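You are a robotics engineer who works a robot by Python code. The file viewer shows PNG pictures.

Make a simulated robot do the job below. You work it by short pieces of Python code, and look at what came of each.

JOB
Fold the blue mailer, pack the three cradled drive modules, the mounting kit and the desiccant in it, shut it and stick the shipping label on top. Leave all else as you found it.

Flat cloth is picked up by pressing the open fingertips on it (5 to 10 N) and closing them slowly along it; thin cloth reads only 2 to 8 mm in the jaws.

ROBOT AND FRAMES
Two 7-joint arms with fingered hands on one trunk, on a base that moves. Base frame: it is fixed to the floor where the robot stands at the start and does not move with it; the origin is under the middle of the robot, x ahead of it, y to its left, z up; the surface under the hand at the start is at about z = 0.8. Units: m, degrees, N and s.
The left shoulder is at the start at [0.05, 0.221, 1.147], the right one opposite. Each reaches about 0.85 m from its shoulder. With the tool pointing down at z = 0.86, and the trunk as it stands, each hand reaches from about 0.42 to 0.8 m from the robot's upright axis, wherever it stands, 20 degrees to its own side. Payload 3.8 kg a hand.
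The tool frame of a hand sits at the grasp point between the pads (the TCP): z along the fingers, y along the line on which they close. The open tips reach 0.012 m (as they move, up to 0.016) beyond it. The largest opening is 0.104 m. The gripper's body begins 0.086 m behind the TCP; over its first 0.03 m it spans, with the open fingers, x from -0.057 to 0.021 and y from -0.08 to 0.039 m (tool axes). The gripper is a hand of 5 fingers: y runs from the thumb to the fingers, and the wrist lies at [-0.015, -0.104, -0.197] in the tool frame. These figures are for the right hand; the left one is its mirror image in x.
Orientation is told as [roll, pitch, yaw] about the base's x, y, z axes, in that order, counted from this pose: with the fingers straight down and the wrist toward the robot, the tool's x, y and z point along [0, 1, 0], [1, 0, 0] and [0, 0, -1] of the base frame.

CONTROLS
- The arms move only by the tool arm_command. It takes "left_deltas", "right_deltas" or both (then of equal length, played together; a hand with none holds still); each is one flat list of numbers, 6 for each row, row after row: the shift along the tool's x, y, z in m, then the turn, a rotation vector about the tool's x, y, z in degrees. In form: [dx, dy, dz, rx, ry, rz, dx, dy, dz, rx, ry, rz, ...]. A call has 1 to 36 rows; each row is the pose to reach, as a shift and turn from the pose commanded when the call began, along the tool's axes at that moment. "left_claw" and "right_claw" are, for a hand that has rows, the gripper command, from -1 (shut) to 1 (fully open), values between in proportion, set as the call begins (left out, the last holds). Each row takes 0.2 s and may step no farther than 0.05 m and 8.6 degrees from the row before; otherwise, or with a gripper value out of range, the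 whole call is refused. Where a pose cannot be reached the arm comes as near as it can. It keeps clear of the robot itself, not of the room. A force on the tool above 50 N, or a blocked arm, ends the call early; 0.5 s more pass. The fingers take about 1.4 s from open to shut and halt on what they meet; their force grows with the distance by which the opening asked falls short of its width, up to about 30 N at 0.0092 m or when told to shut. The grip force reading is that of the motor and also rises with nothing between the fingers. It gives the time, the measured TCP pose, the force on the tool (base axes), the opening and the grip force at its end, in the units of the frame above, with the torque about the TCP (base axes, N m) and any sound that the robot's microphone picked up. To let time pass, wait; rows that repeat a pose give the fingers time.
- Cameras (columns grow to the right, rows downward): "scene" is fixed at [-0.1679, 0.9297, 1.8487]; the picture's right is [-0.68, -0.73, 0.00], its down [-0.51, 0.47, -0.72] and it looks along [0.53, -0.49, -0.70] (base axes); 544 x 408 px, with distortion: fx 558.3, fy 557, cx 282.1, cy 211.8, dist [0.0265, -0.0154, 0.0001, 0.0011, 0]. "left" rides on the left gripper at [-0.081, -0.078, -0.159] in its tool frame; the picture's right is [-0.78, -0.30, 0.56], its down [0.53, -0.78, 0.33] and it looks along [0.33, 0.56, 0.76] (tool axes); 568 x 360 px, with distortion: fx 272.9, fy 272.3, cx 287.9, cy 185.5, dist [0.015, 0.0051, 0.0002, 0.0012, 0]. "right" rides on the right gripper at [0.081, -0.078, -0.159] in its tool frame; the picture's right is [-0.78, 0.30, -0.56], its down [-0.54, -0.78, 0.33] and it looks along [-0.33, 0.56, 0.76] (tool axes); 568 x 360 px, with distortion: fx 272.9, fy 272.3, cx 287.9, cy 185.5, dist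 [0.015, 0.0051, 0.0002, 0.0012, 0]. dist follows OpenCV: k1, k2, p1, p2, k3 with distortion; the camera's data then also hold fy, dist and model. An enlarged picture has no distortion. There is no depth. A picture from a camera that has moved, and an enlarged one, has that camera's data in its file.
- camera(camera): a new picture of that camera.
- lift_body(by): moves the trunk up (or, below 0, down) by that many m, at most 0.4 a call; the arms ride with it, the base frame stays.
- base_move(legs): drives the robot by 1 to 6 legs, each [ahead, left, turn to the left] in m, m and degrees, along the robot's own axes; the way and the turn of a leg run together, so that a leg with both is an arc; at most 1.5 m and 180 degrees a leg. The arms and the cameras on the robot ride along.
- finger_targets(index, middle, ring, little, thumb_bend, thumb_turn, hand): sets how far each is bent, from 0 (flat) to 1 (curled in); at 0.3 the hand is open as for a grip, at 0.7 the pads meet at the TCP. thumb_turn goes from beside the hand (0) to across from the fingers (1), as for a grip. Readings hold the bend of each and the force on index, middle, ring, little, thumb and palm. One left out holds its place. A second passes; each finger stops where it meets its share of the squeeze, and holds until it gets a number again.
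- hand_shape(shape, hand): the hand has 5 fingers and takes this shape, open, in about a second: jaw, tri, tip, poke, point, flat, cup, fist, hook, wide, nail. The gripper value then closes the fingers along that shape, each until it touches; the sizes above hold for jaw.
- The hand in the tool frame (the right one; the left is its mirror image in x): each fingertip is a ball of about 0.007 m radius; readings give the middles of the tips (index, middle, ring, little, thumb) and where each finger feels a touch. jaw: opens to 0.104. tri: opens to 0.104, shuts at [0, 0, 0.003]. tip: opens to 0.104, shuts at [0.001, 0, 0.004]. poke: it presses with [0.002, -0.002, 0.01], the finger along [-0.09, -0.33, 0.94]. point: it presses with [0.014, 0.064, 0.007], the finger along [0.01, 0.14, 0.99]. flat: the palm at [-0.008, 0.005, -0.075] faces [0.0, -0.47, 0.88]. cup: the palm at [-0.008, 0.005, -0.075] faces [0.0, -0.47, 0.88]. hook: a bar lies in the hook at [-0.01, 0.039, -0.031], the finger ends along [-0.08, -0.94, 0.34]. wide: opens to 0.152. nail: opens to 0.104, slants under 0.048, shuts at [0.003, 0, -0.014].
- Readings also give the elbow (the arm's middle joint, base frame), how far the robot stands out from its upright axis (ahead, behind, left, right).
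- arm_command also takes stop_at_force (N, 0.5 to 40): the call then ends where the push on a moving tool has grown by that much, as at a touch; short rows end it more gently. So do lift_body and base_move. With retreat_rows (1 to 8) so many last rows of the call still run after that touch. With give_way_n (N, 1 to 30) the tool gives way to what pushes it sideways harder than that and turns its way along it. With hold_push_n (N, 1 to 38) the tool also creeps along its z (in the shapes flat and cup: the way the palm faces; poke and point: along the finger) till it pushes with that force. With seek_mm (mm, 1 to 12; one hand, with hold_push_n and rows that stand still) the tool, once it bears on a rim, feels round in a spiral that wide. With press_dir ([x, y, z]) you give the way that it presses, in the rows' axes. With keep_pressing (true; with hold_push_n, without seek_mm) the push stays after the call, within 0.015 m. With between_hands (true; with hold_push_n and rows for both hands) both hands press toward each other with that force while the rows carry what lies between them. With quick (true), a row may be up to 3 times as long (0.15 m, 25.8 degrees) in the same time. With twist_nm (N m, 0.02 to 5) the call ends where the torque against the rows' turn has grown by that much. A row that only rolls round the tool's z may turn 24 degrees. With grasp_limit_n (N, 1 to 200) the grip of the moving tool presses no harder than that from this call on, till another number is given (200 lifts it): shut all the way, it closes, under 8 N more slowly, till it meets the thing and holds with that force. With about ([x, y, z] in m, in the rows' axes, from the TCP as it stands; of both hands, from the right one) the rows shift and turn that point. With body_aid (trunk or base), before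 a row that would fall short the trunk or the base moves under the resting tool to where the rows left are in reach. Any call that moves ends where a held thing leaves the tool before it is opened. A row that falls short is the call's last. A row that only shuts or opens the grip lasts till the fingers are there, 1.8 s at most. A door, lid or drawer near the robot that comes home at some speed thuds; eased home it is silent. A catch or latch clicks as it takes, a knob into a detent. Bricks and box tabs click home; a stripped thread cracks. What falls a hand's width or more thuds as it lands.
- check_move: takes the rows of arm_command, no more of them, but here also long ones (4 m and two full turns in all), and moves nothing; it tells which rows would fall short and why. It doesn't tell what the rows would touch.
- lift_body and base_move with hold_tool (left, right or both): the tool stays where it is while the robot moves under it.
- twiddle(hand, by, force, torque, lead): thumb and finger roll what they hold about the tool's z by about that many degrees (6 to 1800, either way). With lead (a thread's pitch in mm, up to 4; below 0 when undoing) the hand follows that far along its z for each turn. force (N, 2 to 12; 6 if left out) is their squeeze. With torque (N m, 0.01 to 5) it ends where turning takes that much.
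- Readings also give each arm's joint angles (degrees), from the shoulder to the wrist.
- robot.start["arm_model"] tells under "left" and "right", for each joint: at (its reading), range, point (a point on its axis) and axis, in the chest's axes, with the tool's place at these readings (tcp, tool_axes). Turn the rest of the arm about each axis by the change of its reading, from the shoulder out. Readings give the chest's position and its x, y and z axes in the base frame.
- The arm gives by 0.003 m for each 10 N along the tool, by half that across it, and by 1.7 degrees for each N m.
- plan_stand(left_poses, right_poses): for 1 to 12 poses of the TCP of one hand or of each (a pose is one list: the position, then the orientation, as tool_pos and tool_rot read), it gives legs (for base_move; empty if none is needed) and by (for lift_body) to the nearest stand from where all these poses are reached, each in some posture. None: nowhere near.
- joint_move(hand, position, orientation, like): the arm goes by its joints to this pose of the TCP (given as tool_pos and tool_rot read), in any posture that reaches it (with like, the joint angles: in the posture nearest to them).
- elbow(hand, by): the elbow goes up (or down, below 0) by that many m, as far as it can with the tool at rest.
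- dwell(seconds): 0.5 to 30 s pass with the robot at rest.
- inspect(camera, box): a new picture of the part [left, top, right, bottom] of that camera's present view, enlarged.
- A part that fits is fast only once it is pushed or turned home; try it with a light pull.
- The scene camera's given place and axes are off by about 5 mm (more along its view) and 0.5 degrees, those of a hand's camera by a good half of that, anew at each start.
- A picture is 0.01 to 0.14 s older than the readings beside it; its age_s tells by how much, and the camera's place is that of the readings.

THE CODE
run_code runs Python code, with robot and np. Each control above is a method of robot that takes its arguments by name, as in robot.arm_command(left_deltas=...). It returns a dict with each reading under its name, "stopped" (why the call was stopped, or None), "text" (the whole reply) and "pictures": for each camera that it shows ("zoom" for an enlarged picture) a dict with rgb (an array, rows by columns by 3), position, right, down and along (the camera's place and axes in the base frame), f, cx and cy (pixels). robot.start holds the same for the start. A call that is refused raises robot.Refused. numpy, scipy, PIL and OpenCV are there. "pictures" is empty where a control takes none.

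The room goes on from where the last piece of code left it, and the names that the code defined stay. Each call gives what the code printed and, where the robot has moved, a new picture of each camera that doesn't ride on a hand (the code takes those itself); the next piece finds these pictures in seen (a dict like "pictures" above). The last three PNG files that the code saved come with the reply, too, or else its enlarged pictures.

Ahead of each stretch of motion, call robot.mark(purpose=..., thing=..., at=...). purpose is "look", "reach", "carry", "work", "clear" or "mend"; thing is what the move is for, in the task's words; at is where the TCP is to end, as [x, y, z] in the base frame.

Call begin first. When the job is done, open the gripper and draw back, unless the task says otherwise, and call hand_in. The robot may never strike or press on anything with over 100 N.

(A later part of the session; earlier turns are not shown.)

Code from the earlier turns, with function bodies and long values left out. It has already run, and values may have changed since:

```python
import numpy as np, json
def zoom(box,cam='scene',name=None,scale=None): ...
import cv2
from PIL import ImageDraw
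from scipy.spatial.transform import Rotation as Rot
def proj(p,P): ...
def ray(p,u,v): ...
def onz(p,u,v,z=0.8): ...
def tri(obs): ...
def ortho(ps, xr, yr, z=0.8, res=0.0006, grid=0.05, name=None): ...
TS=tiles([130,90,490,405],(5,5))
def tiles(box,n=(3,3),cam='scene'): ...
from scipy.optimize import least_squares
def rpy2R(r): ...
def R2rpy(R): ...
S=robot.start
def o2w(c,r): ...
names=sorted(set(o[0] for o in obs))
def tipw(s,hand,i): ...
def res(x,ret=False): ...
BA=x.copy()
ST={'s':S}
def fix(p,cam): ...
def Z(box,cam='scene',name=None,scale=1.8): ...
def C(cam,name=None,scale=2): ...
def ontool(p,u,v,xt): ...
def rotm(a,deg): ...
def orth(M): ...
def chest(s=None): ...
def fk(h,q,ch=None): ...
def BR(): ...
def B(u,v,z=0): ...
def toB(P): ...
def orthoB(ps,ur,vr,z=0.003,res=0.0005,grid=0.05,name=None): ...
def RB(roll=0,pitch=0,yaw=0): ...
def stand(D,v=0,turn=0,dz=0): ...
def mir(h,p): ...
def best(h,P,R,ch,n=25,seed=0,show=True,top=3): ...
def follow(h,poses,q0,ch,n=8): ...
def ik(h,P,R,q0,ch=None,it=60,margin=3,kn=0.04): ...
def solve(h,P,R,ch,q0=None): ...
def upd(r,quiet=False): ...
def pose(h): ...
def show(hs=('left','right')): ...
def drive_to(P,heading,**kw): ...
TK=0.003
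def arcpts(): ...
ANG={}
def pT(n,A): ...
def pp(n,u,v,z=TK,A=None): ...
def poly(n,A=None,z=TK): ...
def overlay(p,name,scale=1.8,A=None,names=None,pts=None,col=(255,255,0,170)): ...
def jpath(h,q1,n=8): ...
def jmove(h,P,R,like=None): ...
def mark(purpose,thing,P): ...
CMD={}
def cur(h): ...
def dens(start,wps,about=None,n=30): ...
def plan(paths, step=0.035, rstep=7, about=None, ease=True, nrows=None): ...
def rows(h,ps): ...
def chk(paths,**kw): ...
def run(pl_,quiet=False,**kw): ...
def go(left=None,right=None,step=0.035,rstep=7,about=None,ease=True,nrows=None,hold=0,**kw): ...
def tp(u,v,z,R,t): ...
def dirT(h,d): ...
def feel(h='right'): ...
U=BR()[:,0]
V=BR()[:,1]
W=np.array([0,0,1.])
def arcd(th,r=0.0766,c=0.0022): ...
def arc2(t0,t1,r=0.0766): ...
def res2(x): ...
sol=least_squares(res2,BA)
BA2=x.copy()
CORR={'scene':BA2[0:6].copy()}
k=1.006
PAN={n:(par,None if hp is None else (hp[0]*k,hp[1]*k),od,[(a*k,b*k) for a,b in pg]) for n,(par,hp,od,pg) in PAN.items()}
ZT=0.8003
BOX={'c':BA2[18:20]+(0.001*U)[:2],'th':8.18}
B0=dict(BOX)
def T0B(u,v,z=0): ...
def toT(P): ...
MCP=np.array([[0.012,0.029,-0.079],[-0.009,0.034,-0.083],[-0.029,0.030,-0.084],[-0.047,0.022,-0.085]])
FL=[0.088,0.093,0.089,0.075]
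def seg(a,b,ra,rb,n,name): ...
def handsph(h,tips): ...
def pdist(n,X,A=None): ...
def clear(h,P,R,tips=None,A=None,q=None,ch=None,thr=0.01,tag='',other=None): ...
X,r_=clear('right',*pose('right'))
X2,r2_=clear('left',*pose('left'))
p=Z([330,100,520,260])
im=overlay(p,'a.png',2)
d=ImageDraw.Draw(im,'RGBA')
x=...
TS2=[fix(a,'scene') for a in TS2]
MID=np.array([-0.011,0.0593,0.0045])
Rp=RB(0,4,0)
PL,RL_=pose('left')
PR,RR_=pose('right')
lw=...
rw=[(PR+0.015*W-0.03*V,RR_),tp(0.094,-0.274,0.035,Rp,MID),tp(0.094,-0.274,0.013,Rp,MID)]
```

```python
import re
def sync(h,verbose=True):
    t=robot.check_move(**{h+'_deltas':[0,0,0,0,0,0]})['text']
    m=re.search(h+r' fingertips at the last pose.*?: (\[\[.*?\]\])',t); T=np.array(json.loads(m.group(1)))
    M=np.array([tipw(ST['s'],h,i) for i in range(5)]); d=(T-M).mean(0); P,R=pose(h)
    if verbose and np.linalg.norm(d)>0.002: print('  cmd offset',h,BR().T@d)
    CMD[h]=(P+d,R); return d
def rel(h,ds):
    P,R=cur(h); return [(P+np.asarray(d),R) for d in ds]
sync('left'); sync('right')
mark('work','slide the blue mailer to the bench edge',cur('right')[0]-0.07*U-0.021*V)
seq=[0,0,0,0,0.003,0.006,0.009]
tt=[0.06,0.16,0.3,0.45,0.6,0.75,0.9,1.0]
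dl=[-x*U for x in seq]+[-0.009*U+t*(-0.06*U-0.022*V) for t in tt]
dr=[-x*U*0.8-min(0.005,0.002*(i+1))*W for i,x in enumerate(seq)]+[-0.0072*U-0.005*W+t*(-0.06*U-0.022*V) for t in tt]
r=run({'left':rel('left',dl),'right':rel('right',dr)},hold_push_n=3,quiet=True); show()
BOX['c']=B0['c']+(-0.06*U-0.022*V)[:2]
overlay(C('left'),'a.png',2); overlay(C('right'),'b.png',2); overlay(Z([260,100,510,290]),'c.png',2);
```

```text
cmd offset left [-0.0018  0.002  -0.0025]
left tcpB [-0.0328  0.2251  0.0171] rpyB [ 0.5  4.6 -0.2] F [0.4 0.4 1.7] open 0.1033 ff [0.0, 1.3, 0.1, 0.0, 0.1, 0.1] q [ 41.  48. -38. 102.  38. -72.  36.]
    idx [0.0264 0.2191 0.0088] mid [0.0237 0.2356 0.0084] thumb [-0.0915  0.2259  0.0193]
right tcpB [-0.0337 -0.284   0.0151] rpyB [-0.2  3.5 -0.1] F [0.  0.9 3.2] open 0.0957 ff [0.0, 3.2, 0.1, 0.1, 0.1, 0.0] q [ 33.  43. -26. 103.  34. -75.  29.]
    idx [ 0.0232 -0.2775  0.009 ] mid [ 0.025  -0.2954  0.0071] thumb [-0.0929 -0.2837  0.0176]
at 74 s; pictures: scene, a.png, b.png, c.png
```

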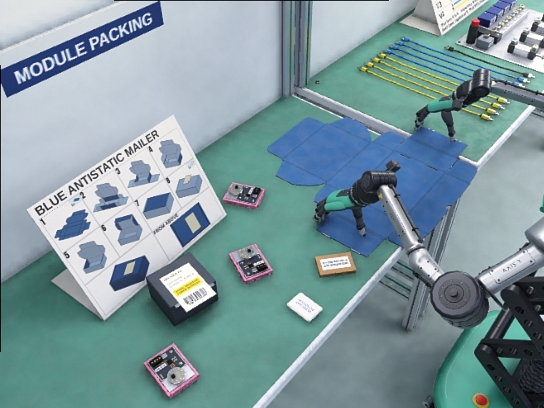

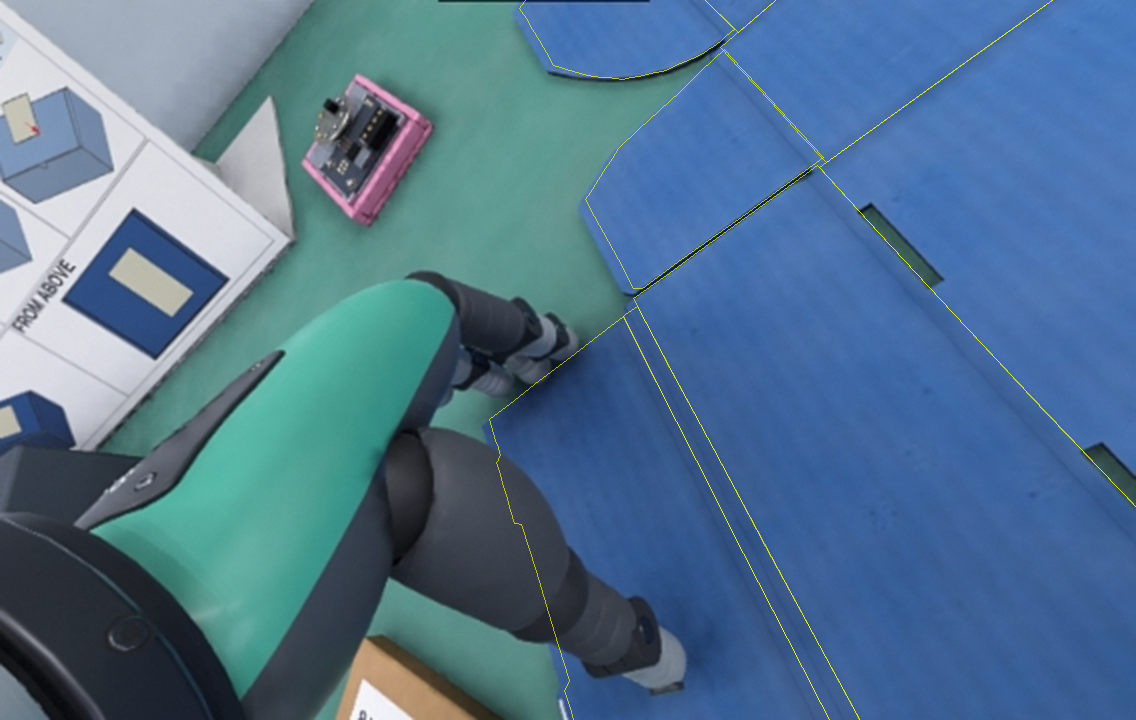

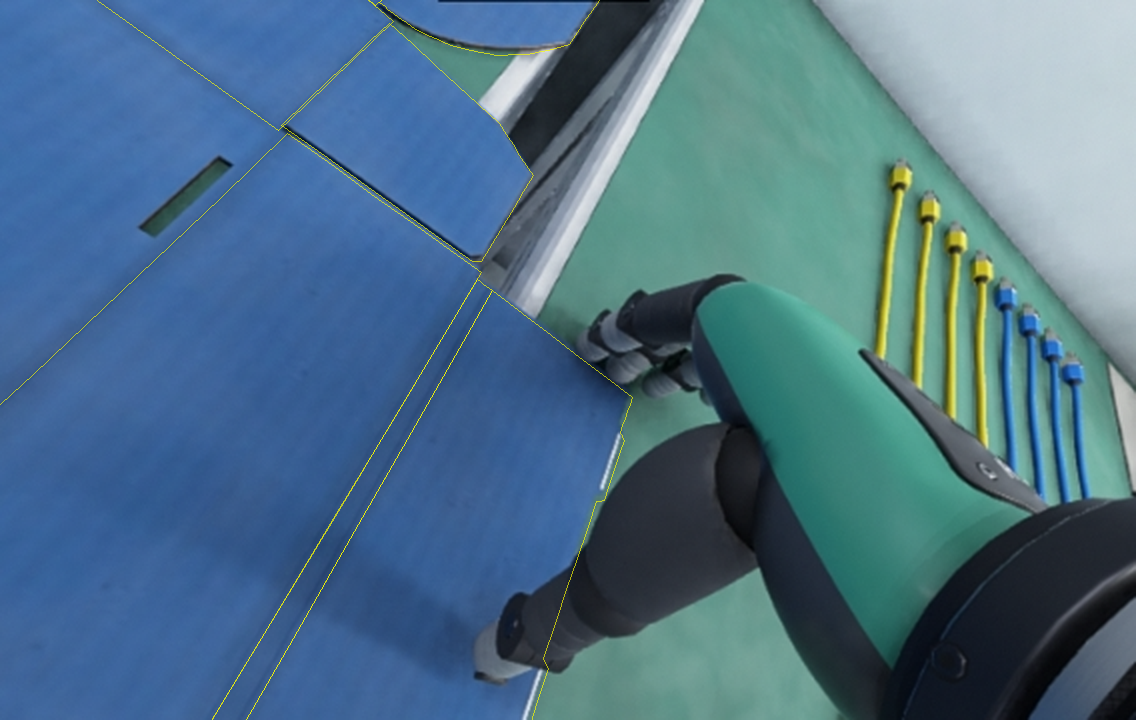

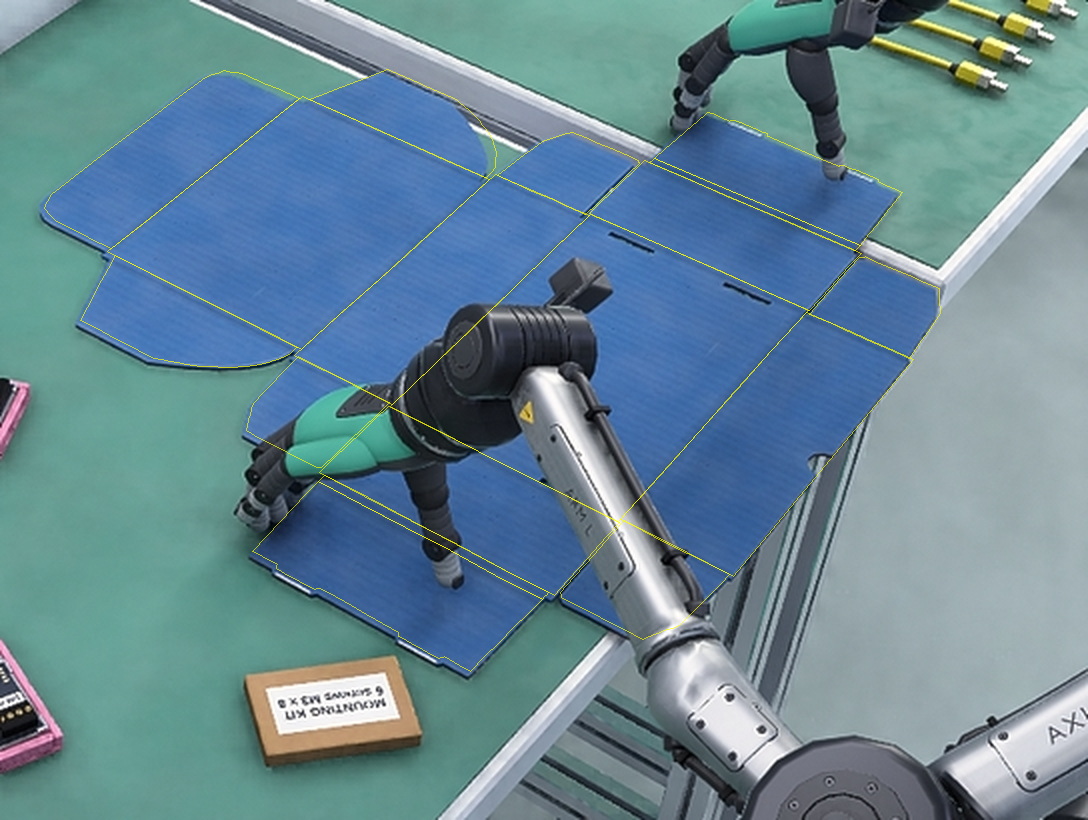

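```python
sync('left'); sync('right')
tt=[0.05,0.15,0.29,0.44,0.59,0.74,0.87,0.96,1.0]
d=-0.07*U-0.005*V
mark('work','slide the blue mailer to the bench edge',cur('right')[0]+d)
r=run({'left':rel('left',[t*d for t in tt]),'right':rel('right',[t*d for t in tt])},hold_push_n=3,quiet=True); show()
BOX['c']=B0['c']+(-0.13*U-0.022*V)[:2]
pl3=C('left');pr3=C('right');ps3=Z([280,110,530,300])
overlay(pl3,'a.png',2); overlay(pr3,'b.png',2); overlay(ps3,'c.png',2);
```

```text
left tcpB [-0.043   0.2412  0.0165] rpyB [ 0.5  4.5 -0.2] F [0.5 0.  2.5] open 0.104 ff [0.5, 1.9, 0.2, 0.0, 0.0, 0.0] q [ 31.  58. -35. 118.  38. -72.  44.]
    idx [0.0161 0.2353 0.0083] mid [0.0164 0.252  0.008 ] thumb [-0.1017  0.242   0.0186]
right tcpB [-0.043  -0.2662  0.0152] rpyB [-0.1  3.6 -0.2] F [0.6 0.4 2.6] open 0.0957 ff [0.0, 2.9, 0.0, 0.1, 0.0, 0.1] q [ 19.  52. -20. 118.  35. -74.  36.]
    idx [ 0.015  -0.2608  0.0102] mid [ 0.0157 -0.2777  0.0071] thumb [-0.1023 -0.2659  0.0178]
at 79 s; pictures: scene, a.png, b.png, c.png
```

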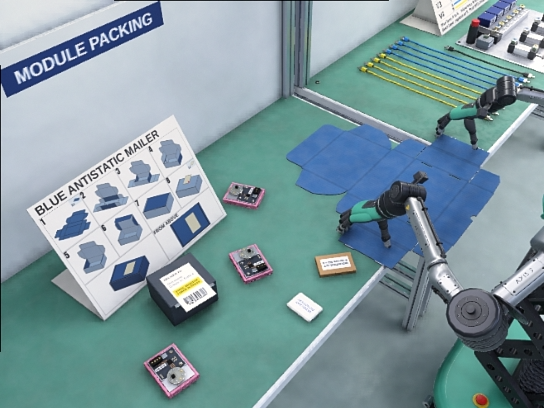

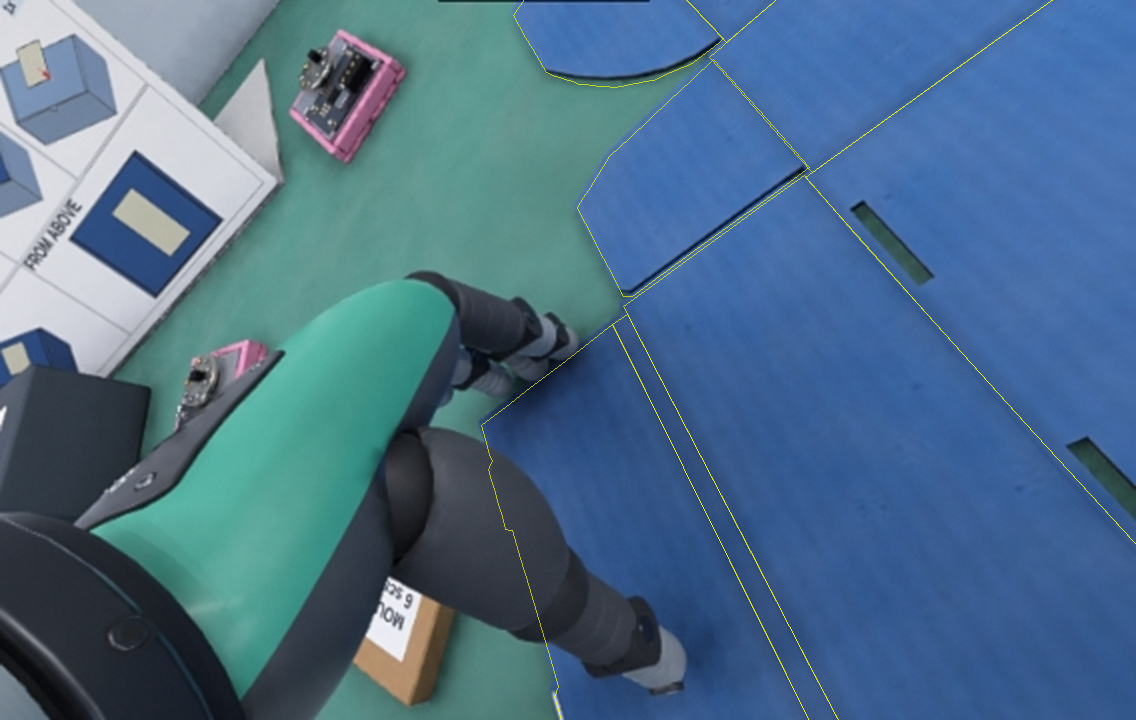

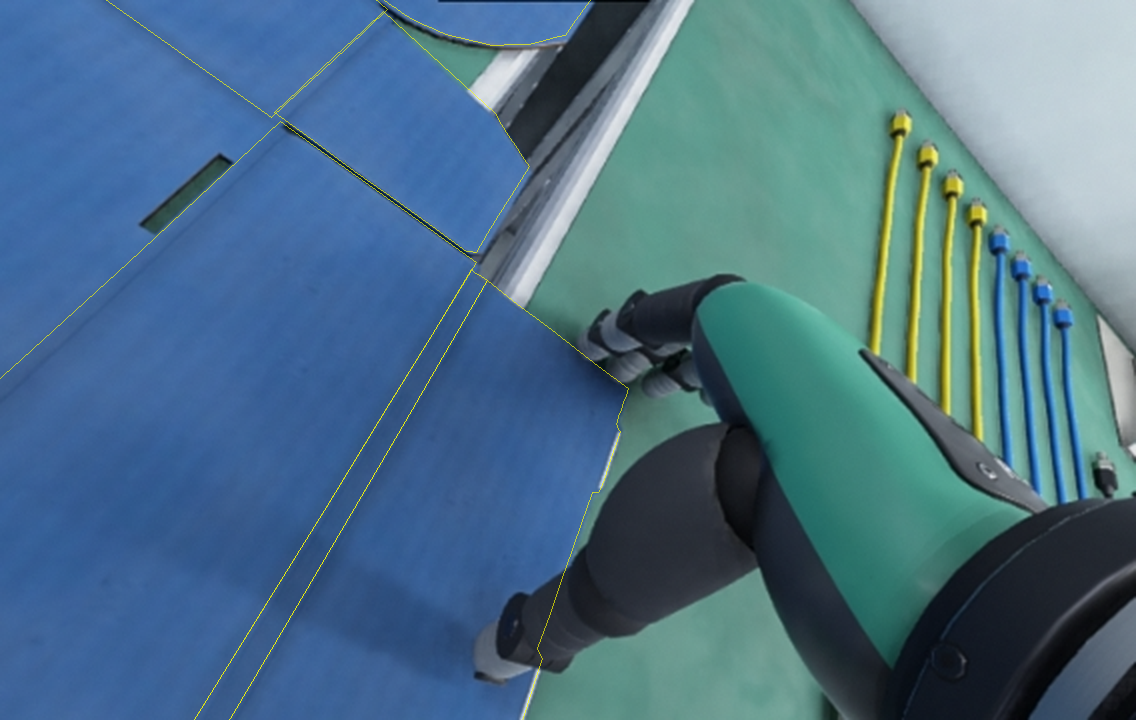

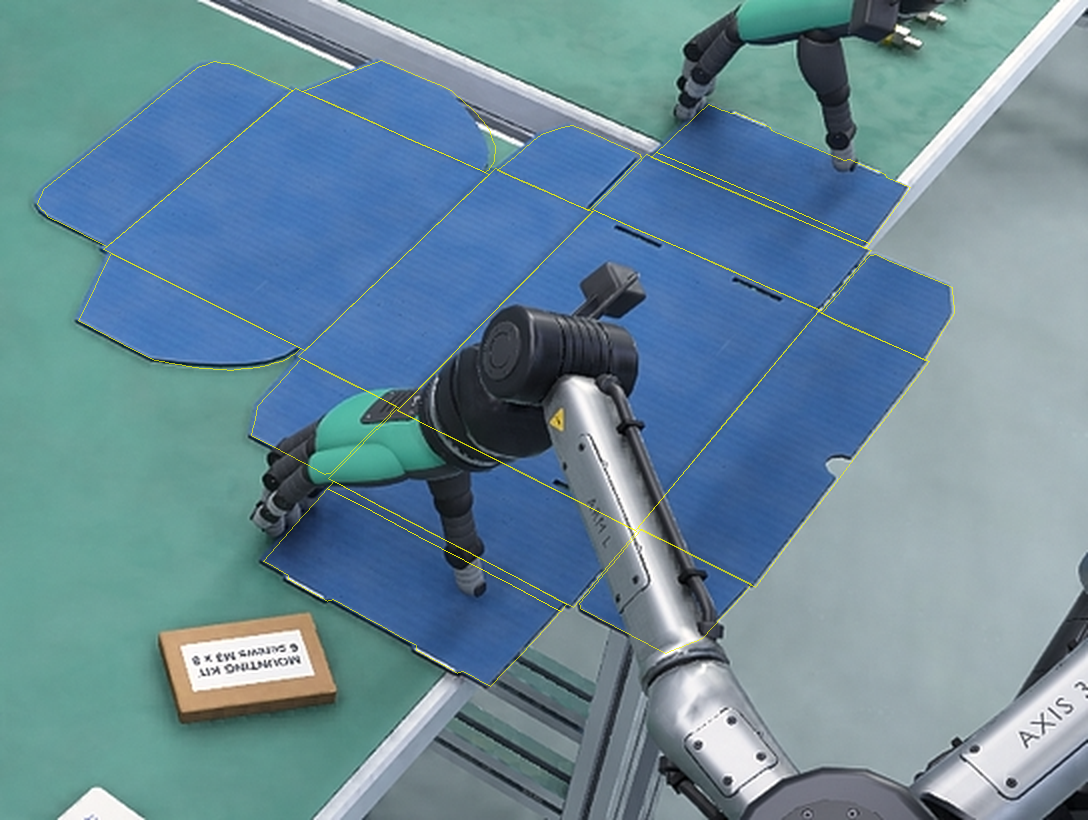

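```python
BOX['c']=B0['c']+(-0.1305*U-0.0225*V)[:2]
NAIL=np.array([[0.0017,0.0242,-0.0143],[-0.0086,-0.0035,-0.0477],[-0.0252,-0.008,-0.0561],[-0.0359,-0.0086,-0.0623],[0.0016,-0.0266,-0.0144]])
SHUT=np.array([[0.006,0.007,0.004],[-0.011,0.007,0.004],[-0.027,0.008,0],[-0.042,0.01,-0.012],[0,-0.008,0.003]])
OPEN=np.array([[0.0055,0.0582,0.003],[-0.011,0.0593,0.0045],[-0.028,0.06,0],[-0.043,0.0573,-0.019],[0,-0.0593,0.0022]])
def mt(h,T): return np.array([mir(h,t) for t in T])
def sim(h,poses,q0,tips,As=None,ch=None,other=None,thr=0.01):
    q=np.array(q0,float); p,r,_,_=fk(h,q,ch)
    for i,(P,R) in enumerate(poses):
        rv=Rot.from_matrix(R@r.T).as_rotvec()
        for t in np.linspace(0,1,6)[1:]: q,ep,er,pts=ik(h,p+(P-p)*t,Rot.from_rotvec(rv*t).as_matrix()@r,q,ch,it=12,kn=0.02)
        p,r=P,R
        clear(h,P,R,mt(h,tips),None if As is None else As[i],q,ch,thr,f'{i} q{np.round(q).astype(int)} e{ep:.3f}/{er:.0f} w{np.round(toB(pts[5]),2)}',other)
    return q
def rearA(t,e=22):
    e=min(e,t); return {'rear':t,'lid':0.55*e,'dustR':0.7*e}
def hookpose(t,lag=0.25,yaw=62,pitch=-27,e=22):
    A=rearA(t,e); X=pp('dustR',0.255,-0.175,-0.0075,A)
    R=BR()@rotm([0,-1,0],(t+A['lid'])*(1-lag))@rotm([-1,0,0],A['dustR']*0.5)@rpy2R([0,pitch,yaw])
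    return (X-R@NAIL[4],R)
RH=RB(0,-32,-35); PH=B(-0.005,0.04,0.0105)-RH@mir('left',SHUT[4])
ts=[0,10,25,45,65,85,100,115,125]
qh=sim('left',[(PH,RH)]*5,ST['s']['left_joint angles'],SHUT,[rearA(t) for t in (0,100,110,120,130)])
q=sim('right',[hookpose(t) for t in ts],ST['s']['right_joint angles'],NAIL,[rearA(t) for t in ts],other=('left',PH,RH,mt('left',SHUT)))
```

```text
0 q[ 17  47 -46 125   0 -30  42] e0.000/0 w[-0.15  0.16  0.13] left base:thumbtip 0; TABLE:thumbtip 3
    1 q[ 17  47 -46 125   0 -30  42] e0.000/0 w[-0.15  0.16  0.13] left base:thumbtip 0; TABLE:thumbtip 3
    2 q[ 17  47 -46 125   0 -30  42] e0.000/0 w[-0.15  0.16  0.13] left base:thumbtip 0; TABLE:thumbtip 3
    3 q[ 17  47 -46 125  -1 -30  42] e0.000/0 w[-0.15  0.16  0.13] left base:thumbtip 0; lid:palm -8; TABLE:thumbtip 3
    4 q[ 17  47 -46 125  -1 -30  42] e0.000/0 w[-0.15  0.16  0.13] left base:thumbtip 0; rear:little 4; lid:palm -14; dustL:palm -3; TABLE:thumbtip 3
    0 q[ 74   9 -25   6  97 -63 -98] e0.032/1 w[ 0.17 -0.3   0.13] right dustR:thumb -2; TABLE:thumbtip 4
    1 q[  78   10  -23    5   98  -62 -108] e0.006/2 w[ 0.18 -0.31  0.16] right dustR:thumb -2
    2 q[  80   11  -12    5   93  -69 -122] e0.041/12 w[ 0.18 -0.34  0.18] right dustR:thumb -1
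    3 q[  78   13   11    5   84  -82 -140] e0.070/22 w[ 0.17 -0.37  0.17] right dustR:thumb -1
    4 q[  73   13   36    5   76  -97 -162] e0.093/30 w[ 0.15 -0.38  0.11] right dustR:thumb -1
    5 q[  68   14   37    5   83 -110 -169] e0.110/37 w[ 0.13 -0.39  0.07] right dustR:thumb -1
    6 q[  65   15   12    5  112 -112 -169] e0.138/40 w[ 0.11 -0.39  0.05] right dustR:indextip -1
    7 q[  61   14    3    5  125 -112 -169] e0.169/44 w[ 0.09 -0.38  0.01] right lid:indextip 8; efR:cam -2; dustR:indextip -3; TABLE:forearm -25
    8 q[  58   14    4    5  128 -112 -169] e0.183/49 w[ 0.07 -0.37 -0.02] right lid:indextip 7; dustR:indextip -4; TABLE:forearm -35
at 79 s; pictures: none, as the robot has not moved
```

```python
def hookpose(t,lag=0.3,yaw=58,pitch=-27,e=22,u=0.25):
    A=rearA(t,e); X=pp('dustR',u,-0.1755,-0.0075,A)
    R=BR()@rotm([0,-1,0],(t+A['lid'])*(1-lag))@rotm([-1,0,0],A['dustR']*0.5)@rpy2R([0,pitch,yaw])
    return (X-R@NAIL[4],R)
RH=RB(0,-35,-20); PH=B(-0.02,0.035,0.0105)-RH@mir('left',SHUT[4])
for D,turn in ((0.43,14),(0.455,20)):
    ch=stand(D,0,turn); print(D,turn)
    qh=sim('left',[(PH,RH)]*3,ST['s']['left_joint angles'],SHUT,[rearA(t) for t in (110,120,130)],ch)
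    q0=solve('right',*hookpose(0),ch,[60,25,-50,50,60,-50,-40])
    q=sim('right',[hookpose(t) for t in ts],q0,NAIL,[rearA(t) for t in ts],ch,other=('left',PH,RH,mt('left',SHUT)))
```

```text
0.43 14
    0 q[ 17  32 -59 124 -24 -42  51] e0.000/0 w[-0.2   0.12  0.12] left base:thumbtip 0; TABLE:thumbtip 3
    1 q[ 18  32 -59 124 -24 -42  51] e0.000/0 w[-0.2   0.12  0.12] left base:thumbtip 0; TABLE:thumbtip 3
    2 q[ 18  32 -59 124 -24 -42  51] e0.000/0 w[-0.2   0.12  0.12] left base:thumbtip 0; lid:palm -12; TABLE:thumbtip 3
   right [ 41.  41. -23.  60. 106. -51. -74.] 0.0001 0.0 elbow [-0.14 -0.35  0.17] wrist [ 0.18 -0.31  0.12]
    0 q[ 41  41 -23  60 106 -51 -74] e0.000/0 w[ 0.18 -0.31  0.12] right dustR:thumb -2; TABLE:thumbtip 4
    1 q[ 34  47 -20  76 103 -43 -73] e0.000/0 w[ 0.15 -0.31  0.16] right dustR:thumb -2
    2 q[ 20  55 -13  96  99 -29 -72] e0.000/0 w[ 0.1  -0.3   0.19] right dustR:thumb -1
    3 q[  1  55   3 111 103 -20 -84] e0.000/0 w[ 0.04 -0.3   0.2 ] right dustR:thumb -1
    4 q[ -12   38   17  123  107  -24 -107] e0.000/0 w[-0.03 -0.3   0.19] right dustR:thumb -1
    5 q[ -20   16   24  130  116  -38 -137] e0.000/0 w[-0.09 -0.3   0.16] right lid:indextip 10; dustR:indextip -3
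    6 q[ -24    1   26  131  123  -52 -157] e0.000/0 w[-0.13 -0.3   0.12] right lid:index 8; dustR:indextip -5
    7 q[ -22  -16   32  127  122  -74 -169] e0.000/0 w[-0.15 -0.3   0.07] right lid:index 4; efR:cam -11; dustR:indextip -7
    8 q[ -18  -20   39  122  122  -87 -169] e0.009/5 w[-0.16 -0.31  0.05] right lid:index 2; efR:cam 5; dustR:indextip -7
0.455 20
    0 q[ 24  25 -62 116 -17 -39  45] e0.000/0 w[-0.2   0.12  0.12] left base:thumbtip 0; TABLE:thumbtip 3
    1 q[ 25  25 -62 116 -17 -39  45] e0.000/0 w[-0.2   0.12  0.12] left base:thumbtip 0; TABLE:thumbtip 3
    2 q[ 25  25 -62 116 -17 -39  45] e0.000/0 w[-0.2   0.12  0.12] left base:thumbtip 0; lid:palm -12; TABLE:thumbtip 3
   right [ 38.  45. -19.  57. 110. -51. -76.] 0.0 0.0 elbow [-0.14 -0.34  0.18] wrist [ 0.18 -0.31  0.12]
    0 q[ 38  45 -19  57 110 -51 -76] e0.000/0 w[ 0.18 -0.31  0.12] right dustR:thumb -2; TABLE:thumbtip 4
    1 q[ 29  51 -14  74 108 -42 -75] e0.000/0 w[ 0.15 -0.31  0.16] right dustR:thumb -2
    2 q[ 11  59  -3  95 106 -28 -76] e0.000/0 w[ 0.1  -0.3   0.19] right dustR:thumb -1
    3 q[ -7  53  15 110 106 -22 -88] e0.000/0 w[ 0.04 -0.3   0.2 ] right dustR:thumb -1
    4 q[ -16   35   26  122  109  -27 -109] e0.000/0 w[-0.03 -0.3   0.19] right dustR:thumb -1
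    5 q[ -20   13   31  129  117  -40 -136] e0.000/0 w[-0.09 -0.3   0.16] right lid:indextip 10; dustR:indextip -3
    6 q[ -23   -1   34  129  123  -54 -156] e0.000/0 w[-0.13 -0.3   0.12] right lid:index 8; dustR:indextip -5
    7 q[ -21  -16   39  125  125  -73 -169] e0.000/0 w[-0.15 -0.3   0.07] right lid:index 4; efR:cam -11; dustR:indextip -7
    8 q[ -15  -20   46  121  124  -87 -169] e0.009/5 w[-0.16 -0.31  0.05] right lid:index 2; efR:cam 5; dustR:indextip -7
at 79 s; pictures: none, as the robot has not moved
```

```python
def hookpose(t,k=0.55,e=22,u=0.25,vin=0.0):
    A=rearA(t,e); f=min(1,t/70); yaw=58+32*f; pitch=-27-20*min(1,t/90)
    X=pp('dustR',u+0.01*f,-0.1755+0.004*f+vin,-0.0075,A)
    R=BR()@rotm([0,-1,0],(t+A['lid'])*k)@rotm([-1,0,0],A['dustR']*0.5)@rpy2R([0,pitch,yaw])
    return (X-R@NAIL[4],R)
RH=RB(0,-35,-25); PH=B(-0.022,0.035,0.0105)-RH@mir('left',SHUT[4])
ch=stand(0.445,0,16)
qh=sim('left',[(PH,RH)]*3,ST['s']['left_joint angles'],SHUT,[rearA(t) for t in (110,120,125)],ch)
q0=solve('right',*hookpose(0),ch,[60,25,-50,50,60,-50,-40])
q=sim('right',[hookpose(t) for t in ts],q0,NAIL,[rearA(t) for t in ts],ch,other=('left',PH,RH,mt('left',SHUT)))
R=hookpose(0)[1]
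sim('right',[tp(0.17,-0.19,0.05,R,NAIL[4]),tp(0.183,-0.181,0.012,R,NAIL[4]),tp(0.185,-0.179,-0.009,R,NAIL[4]),tp(0.21,-0.178,-0.009,R,NAIL[4]),tp(0.25,-0.177,-0.009,R,NAIL[4])],ST['s']['right_joint angles'],NAIL,None,ch)
orthoB([fix(a,'scene') for a in tiles([330,115,440,175],(2,1))],(0.1,0.34),(-0.26,-0.1),z=0.002,res=0.00025,grid=0.02,name='a.png');
```

```text
0 q[ 21  31 -59 120 -13 -36  42] e0.000/0 w[-0.19  0.13  0.12] left base:thumbtip 0; TABLE:thumbtip 3
    1 q[ 22  31 -59 120 -13 -36  43] e0.000/0 w[-0.19  0.13  0.12] left base:thumbtip 0; TABLE:thumbtip 3
    2 q[ 22  31 -59 120 -13 -36  43] e0.000/0 w[-0.19  0.13  0.12] left base:thumbtip 0; lid:palm 1; TABLE:thumbtip 3
   right [ 42.  41. -22.  56. 107. -52. -76.] 0.0 0.0 elbow [-0.14 -0.34  0.17] wrist [ 0.18 -0.31  0.12]
    0 q[ 42  41 -22  56 107 -52 -76] e0.000/0 w[ 0.18 -0.31  0.12] right dustR:thumb -2; TABLE:thumbtip 4
    1 q[ 38  45 -18  67 107 -51 -79] e0.000/0 w[ 0.17 -0.32  0.16] right dustR:thumb -1
    2 q[ 29  51 -11  82 110 -50 -85] e0.000/0 w[ 0.14 -0.32  0.2 ] right dustR:thumb 0
    3 q[ 20  53  -1  92 117 -55 -97] e0.000/0 w[ 0.11 -0.33  0.23] right dustR:thumbtip 1
    4 q[   8   54   12  103  121  -62 -107] e0.000/0 w[ 0.07 -0.34  0.26] right dustR:thumbtip 0
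    5 q[  -7   45   26  116  121  -66 -117] e0.000/0 w[ 0.01 -0.35  0.25] right dustR:ring -0
    6 q[ -17   35   33  124  120  -69 -127] e0.000/0 w[-0.05 -0.35  0.23] right dustR:middletip -0
    7 q[ -25   24   36  130  118  -73 -140] e0.000/0 w[-0.09 -0.35  0.19] right dustR:middletip -3
    8 q[ -29   17   36  131  117  -76 -151] e0.000/0 w[-0.12 -0.35  0.17] right dustR:middletip -6
    0 q[ 18  55  -8  89 105 -47 -59] e0.000/0 w[ 0.1  -0.33  0.18] right 
    1 q[ 22  49 -11  81 104 -47 -64] e0.000/0 w[ 0.12 -0.32  0.14] right 
    2 q[ 22  47 -12  78 104 -47 -68] e0.000/0 w[ 0.12 -0.32  0.12] right dustR:indextip 4; TABLE:indextip 7
    3 q[ 29  44 -14  70 103 -50 -70] e0.000/0 w[ 0.14 -0.32  0.12] right dustR:thumbtip 2; TABLE:thumbtip 6
    4 q[ 41  39 -17  55 102 -54 -75] e0.000/0 w[ 0.18 -0.31  0.12] right dustR:thumb -1; TABLE:thumbtip 6
at 81 s; pictures: a.png
```

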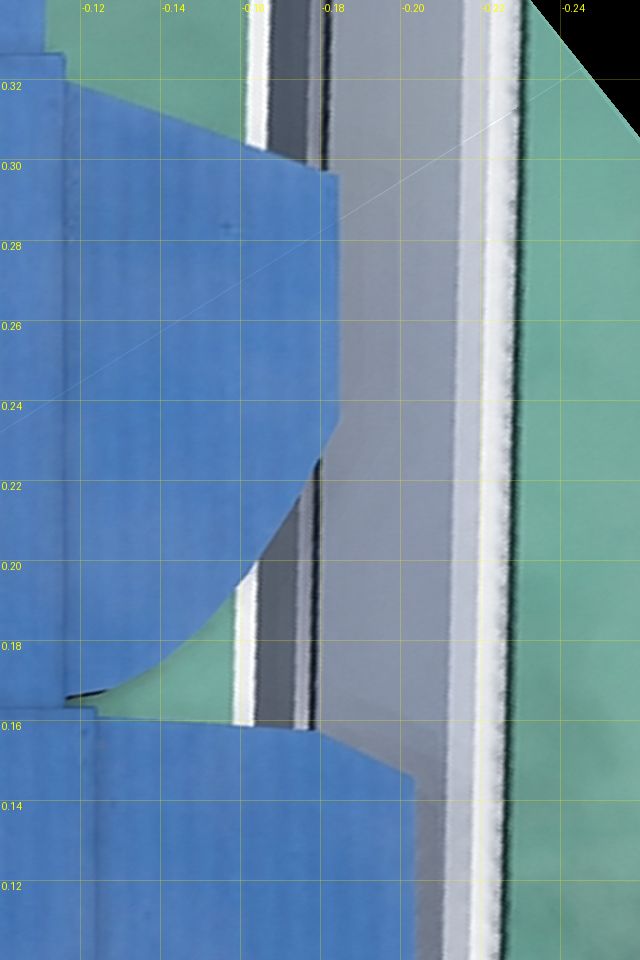

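```python
for sd,n in ((1,'L'),(-1,'R')):
    a=PAN['dust'+n]; PAN['dust'+n]=(a[0],a[1],a[2],[(u,sd*v) for u,v in [(164,116.7),(166,128),(172,139),(188,157),(208,171),(232,185),(292.5,185),(317,116.7)]])
def hookpose(t,k=0.62,e=22,u=0.25,vin=0.0):
    A=rearA(t,e); f=min(1,t/70); yaw=58+34*f; pitch=-27-28*min(1,t/90)
    X=pp('dustR',u+0.02*f,-0.1765+0.005*f+vin,-0.0075,A)
    R=BR()@rotm([0,-1,0],(t+A['lid'])*k)@rotm([-1,0,0],A['dustR']*0.5)@rpy2R([0,pitch,yaw])
    return (X-R@NAIL[4],R)
q=sim('right',[hookpose(t) for t in ts],q0,NAIL,[rearA(t) for t in ts],ch,other=('left',PH,RH,mt('left',SHUT)))
sync('left');sync('right')
mark('clear','side flaps of the blue mailer',cur('right')[0]+0.06*W)
PL,RL_=cur('left');PR,RR_=cur('right')
go(left=[(PL+0.004*U+0.025*W,RL_),(B(0.0,0.13,0.07),RB(0,-10,-25))],right=[(PR+0.004*U+0.025*W,RR_),(B(0.08,-0.2,0.075),RB(0,-10,25))],left_claw=-1,quiet=True)
mark('reach','lid flap of the blue mailer',hookpose(0)[0])
upd(robot.hand_shape(shape='nail',hand='right'),True)
drive_to(B(-0.445,0.0),8.2+16); CMD.clear(); show()
```

```text
0 q[ 42  41 -22  56 107 -52 -76] e0.000/0 w[ 0.18 -0.31  0.12] right dustR:thumb -1; TABLE:thumbtip 5
    1 q[ 37  44 -17  66 109 -51 -82] e0.000/0 w[ 0.17 -0.32  0.15] right dustR:thumb -0
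    2 q[ 28  49  -9  81 112 -51 -91] e0.000/0 w[ 0.14 -0.32  0.2 ] right dustR:thumbtip 0
    3 q[  20   50    2   90  120  -60 -105] e0.000/0 w[ 0.11 -0.34  0.23] right dustR:thumbtip 1
    4 q[  11   50   12   99  124  -69 -115] e0.000/0 w[ 0.08 -0.35  0.25] right dustR:thumbtip 1
    5 q[  -3   43   25  111  125  -75 -126] e0.000/0 w[ 0.02 -0.36  0.24] right dustR:thumbtip 1
    6 q[ -12   34   33  120  124  -79 -136] e0.000/0 w[-0.03 -0.36  0.22] right dustR:thumbtip 0
    7 q[ -21   24   36  126  121  -83 -149] e0.000/0 w[-0.08 -0.36  0.19] right dustR:thumbtip 0
    8 q[ -25   17   37  128  119  -86 -160] e0.000/0 w[-0.11 -0.36  0.16] right dustR:thumbtip 0
  cmd offset left [-0.0024  0.0002 -0.0009]
  off target left [ 0.004  -0.0022  0.0003]
[-0.0515, -0.2032, 24.4] 88.3
left tcpB [-0.0422  0.2539  0.0709] rpyB [ 0.2 -9.9 -8.7] F [-0.  -0.1  0. ] open 0.0 ff [0.0, 0.0, 0.0, 0.0, 0.0, 0.0] q [ 30.  56. -38. 132.  34. -62.  34.]
    idx [-0.0412  0.248   0.0681] mid [-0.0376  0.2633  0.0686] thumb [-0.0379  0.2547  0.0727]
right tcpB [ 0.123  -0.0417  0.0752] rpyB [ 0.4 -9.6 40.6] F [ 0.   0.1 -0.2] open 0.0987 ff [0.0, 0.0, 0.1, 0.0, 0.0, 0.0] q [ 28.  49. -23. 115.  47. -62.  12.]
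    idx [ 0.1665 -0.0045  0.0838] mid [ 0.1204 -0.0553  0.121 ] thumb [ 0.0779 -0.0798  0.0632]
at 88 s; pictures: scene
```

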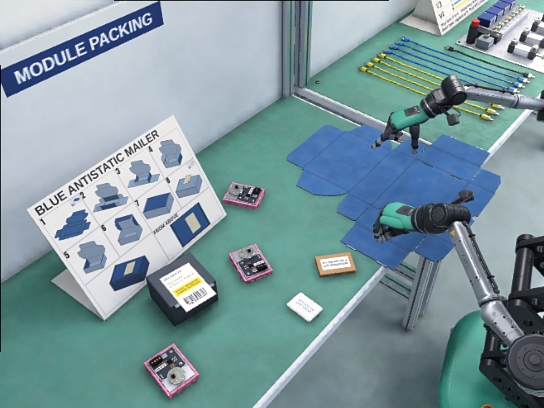

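```python
TLs=np.array(ST['s']['left_fingertips']); print(TLs)
RH=RB(0,-35,-25)
hts=(TLs@RH.T)[:,2]; i=hts.argmin(); print(hts,i)
PH=B(-0.022,0.035,0.0105)-RH@TLs[i]
R=hookpose(0)[1]
lw=[(PH+0.035*W+0.04*V,RH),(PH+0.006*W,RH)]
rw=[tp(0.16,-0.17,0.06,R,NAIL[4]),tp(0.182,-0.181,0.016,R,NAIL[4])]
sync('left');sync('right')
chk(dict(left=lw,right=rw))
clear('left',PH,RH,A=rearA(122))
r=go(left=lw,right=rw,right_claw=-0.25,quiet=True); show(); print(r['right_fingertips'])
overlay(C('right'),'a.png',2); overlay(Z([340,110,440,185]),'b.png');
```

```text
[[-0.0057  0.0013  0.0031]
 [ 0.01    0.0027  0.0028]
 [ 0.0273  0.0032  0.0007]
 [ 0.0437  0.006  -0.012 ]
 [ 0.0015  0.0044 -0.0011]]
[-0.0018 -0.0007  0.0013  0.0133  0.0034] 0
CHECK 8 every row is in reach
left fingertips at the last pose, as now bent (base frame): [[0.368, -0.108, 0.817], [0.374, -0.092, 0.818], [0.377, -0.077, 0.82], [0.378, -0.06, 0.832], [0.37, -0.102, 0.822]]
right fingertips at the last pose, as now bent (base frame): [[0.636, -0.217, 0.84], [0.613, -0.291, 0.856], [0.624, -0.305, 0.861], [0.633, -0.312, 0.867], [0.593, -0.313, 0.787]]
     left base:indextip 0; TABLE:indextip 3
left tcpB [-0.0239  0.0419  0.0177] rpyB [ -0.  -35.2 -25.4] F [ 0.8 -0.3  0.3] open 0.0 ff [0.0, 0.0, 0.0, 0.1, 0.1, 0.0] q [ 15.  28. -52. 121.  -8. -34.  32.]
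    idx [-0.0249  0.0354  0.0154] mid [-0.0149  0.053   0.0161] thumb [-0.0185  0.042   0.024 ]
right tcpB [ 0.1986 -0.1559  0.0167] rpyB [ -0.  -27.2  57.9] F [ 0.   0.3 -0.9] open 0.0402 ff [0.0, 0.0, 0.1, 0.0, 0.0, 0.0] q [ 21.  47.  -8.  81. 102. -50. -64.]
    idx [ 0.2063 -0.14    0.0416] mid [ 0.1925 -0.1821  0.0567] thumb [ 0.1809 -0.1814  0.0175]
[[0.0019, 0.027, -0.0141], [-0.0088, -0.0043, -0.0472], [-0.0248, -0.0076, -0.0555], [-0.0351, -0.0079, -0.0622], [0.0014, -0.0272, -0.0149]]
at 91 s; pictures: scene, a.png, b.png
```

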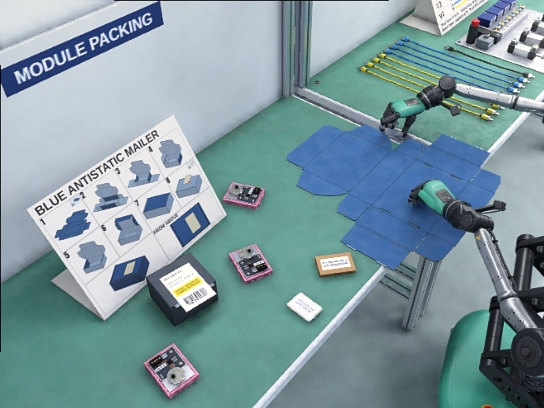

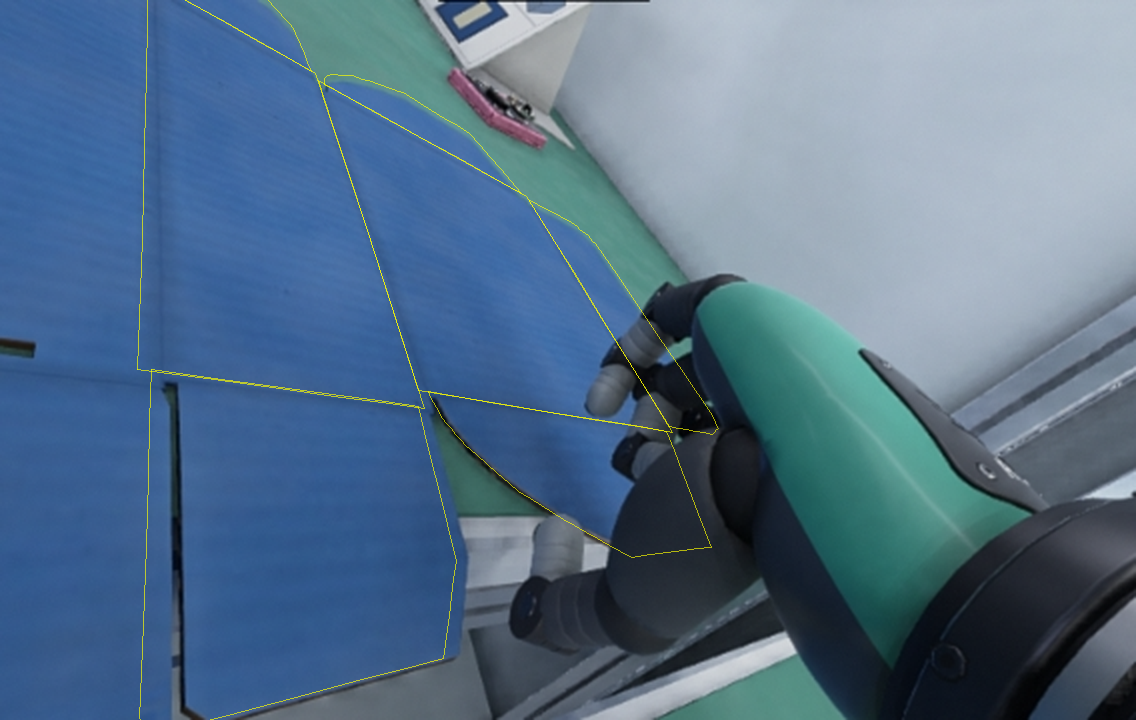

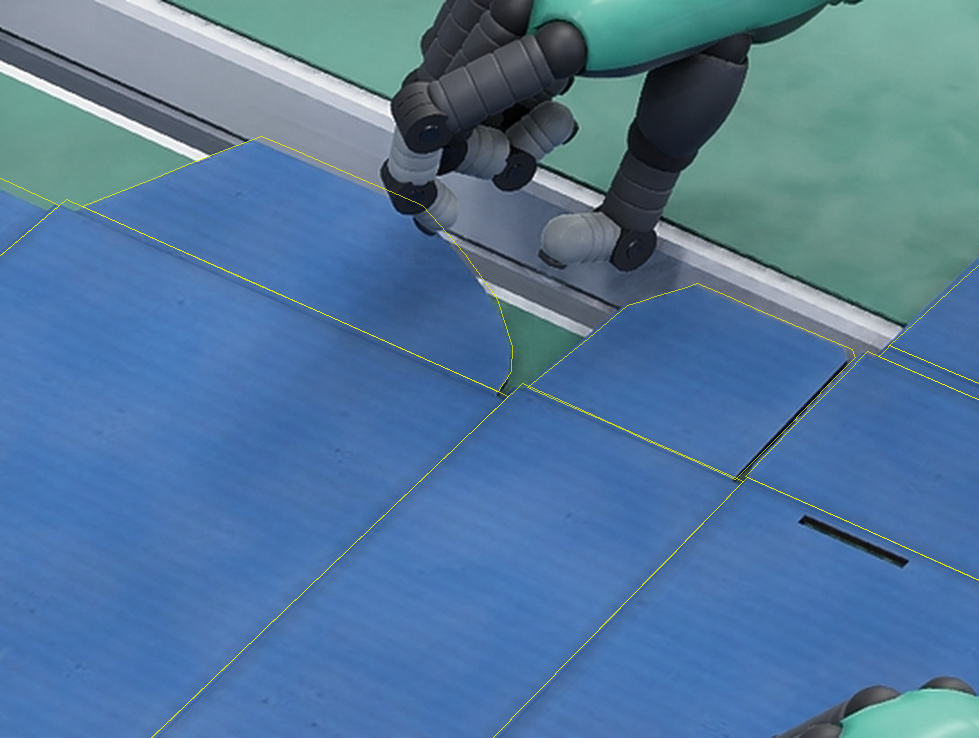

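```python
def press(h,N,n=5,down=0.0):
    sync(h,False); ds=[-W*min(down,0.002*(i+1)) for i in range(n)]
    return run({h:rel(h,ds)},hold_push_n=N,press_dir=dirT(h,[0,0,-1]),keep_pressing=True,quiet=True)
mark('work','hold the blue mailer down',PH)
press('left',13,6,0.005); feel('left')
NAIL=np.array(ST['s']['right_fingertips'])
sync('right'); R=hookpose(0)[1]
rw=[tp(0.185,-0.1805,-0.010,R,NAIL[4]),tp(0.215,-0.1795,-0.0105,R,NAIL[4]),tp(0.248,-0.1785,-0.0105,R,NAIL[4])]
mark('reach','lid flap of the blue mailer',rw[-1][0])
r=go(right=rw,step=0.005,stop_at_force=3.5); feel()
overlay(C('right'),'a.png',2); overlay(Z([340,110,440,185]),'b.png');
```

```text
left tcpB [-0.0237  0.0432  0.0108] rpyB [  0.7 -36.  -25.5] F [-1.3  5.4 12.5] open 0.0 ff [0.0, 32.5, 0.0, 0.0, 0.0, 0.0] q [ 14.  28. -52. 120. -10. -32.  32.]
    idx [-0.0237  0.0363  0.0076] mid [-0.0153  0.0515  0.0092] thumb [-0.0213  0.043   0.0149]
    touch [None, [0.0091, 0.0033, 0.0064], None, None, None] tips [-0.0063, 0.0005, 0.0042] [0.0009, 0.0042, -0.002] T [ 0.17 -0.19  0.08]
  cmd offset right [ 0.0017 -0.0016 -0.0004]
STOPPED: stopped in row 6 (right hand): the force on the tool changed by as much as was asked; the commanded pose now lies on the row's line, as far along as the tool got
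  | right joints allow a turn about the tool's z of: [20.0, -120.0]
  | stopped in row 6 (right hand): the force on the tool changed by as much as was asked; the commanded pose now lies on the row's line, as far along as the tool got
right tcpB [ 0.1998 -0.1568 -0.0007] rpyB [ -0.1 -27.   57.9] F [ 0.8 -0.6  0.2] open 0.0401 ff [0.0, 0.0, 0.0, 0.1, 0.0, 0.0] q [ 21.  46.  -8.  78. 102. -50. -67.]
    idx [ 0.2076 -0.1409  0.0241] mid [ 0.1938 -0.1829  0.0394] thumb [ 0.1818 -0.1828  0.    ]
    touch None tips [0.0019, 0.027, -0.0141] [0.0015, -0.0278, -0.015] T [ 0.01 -0.01 -0.01]
at 94 s; pictures: scene, a.png, b.png
```

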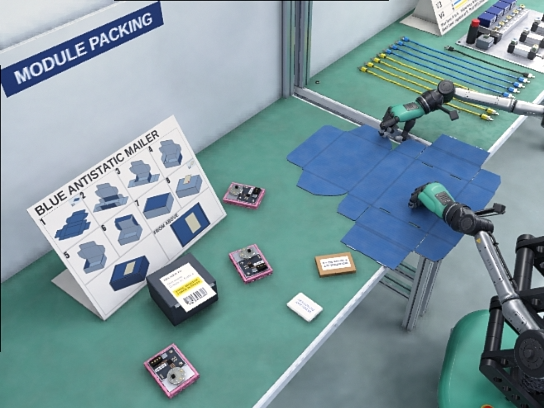

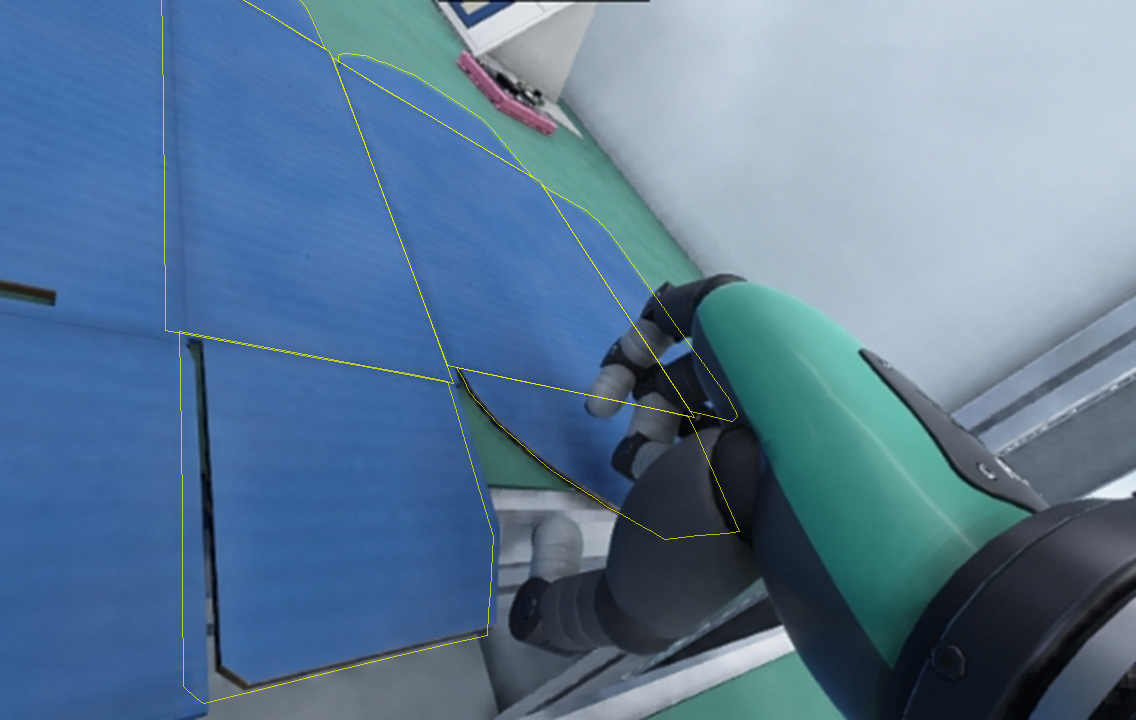

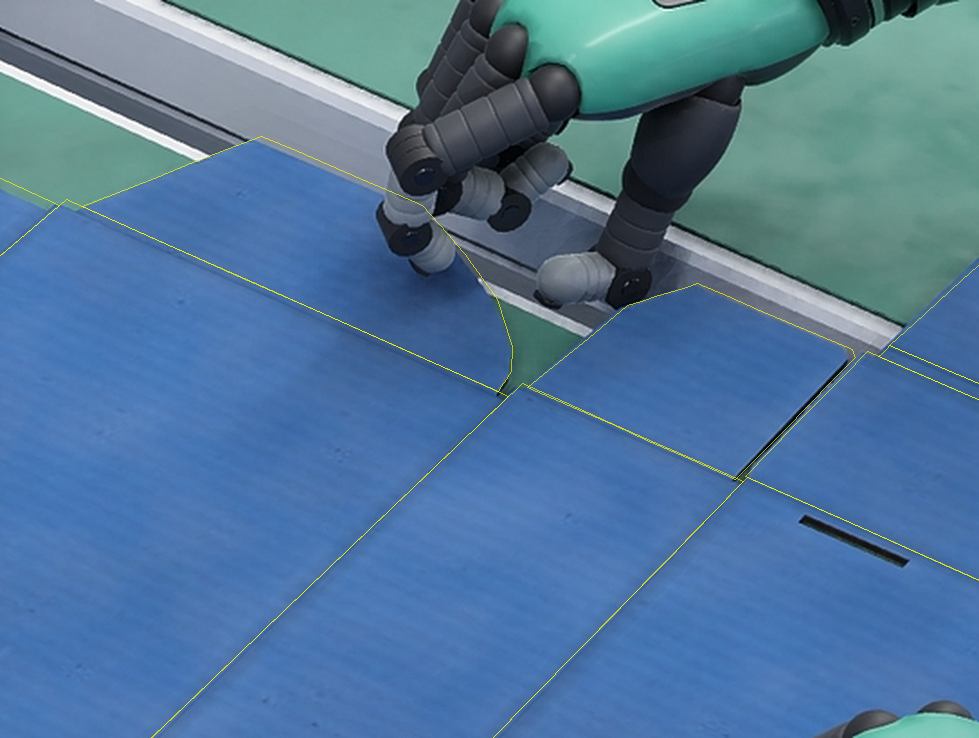

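```python
feel('left'); print(ST['s']['left_grip_force'])
p=Z([215,220,345,350],'right',name='a.png'); Z([378,128,408,152],name='b.png'); Z([230,130,380,290],'left',name='c.png');
for n,(u,v) in {}.items(): pass
```

```text
left tcpB [-0.0238  0.0431  0.0108] rpyB [  0.2 -35.7 -25.2] F [-0.3  4.6 12.6] open 0.0 ff [0.1, 0.0, 0.0, 0.0, 0.1, 0.1] q [ 14.  28. -52. 120.  -9. -32.  32.]
    idx [-0.0244  0.035   0.0089] mid [-0.0154  0.0514  0.0091] thumb [-0.0214  0.043   0.0149]
    touch None tips [-0.0076, 0.0012, 0.0032] [0.0009, 0.0042, -0.002] T [ 0.17 -0.16  0.04]
4.9
at 94 s; pictures: a.png, b.png, c.png
```

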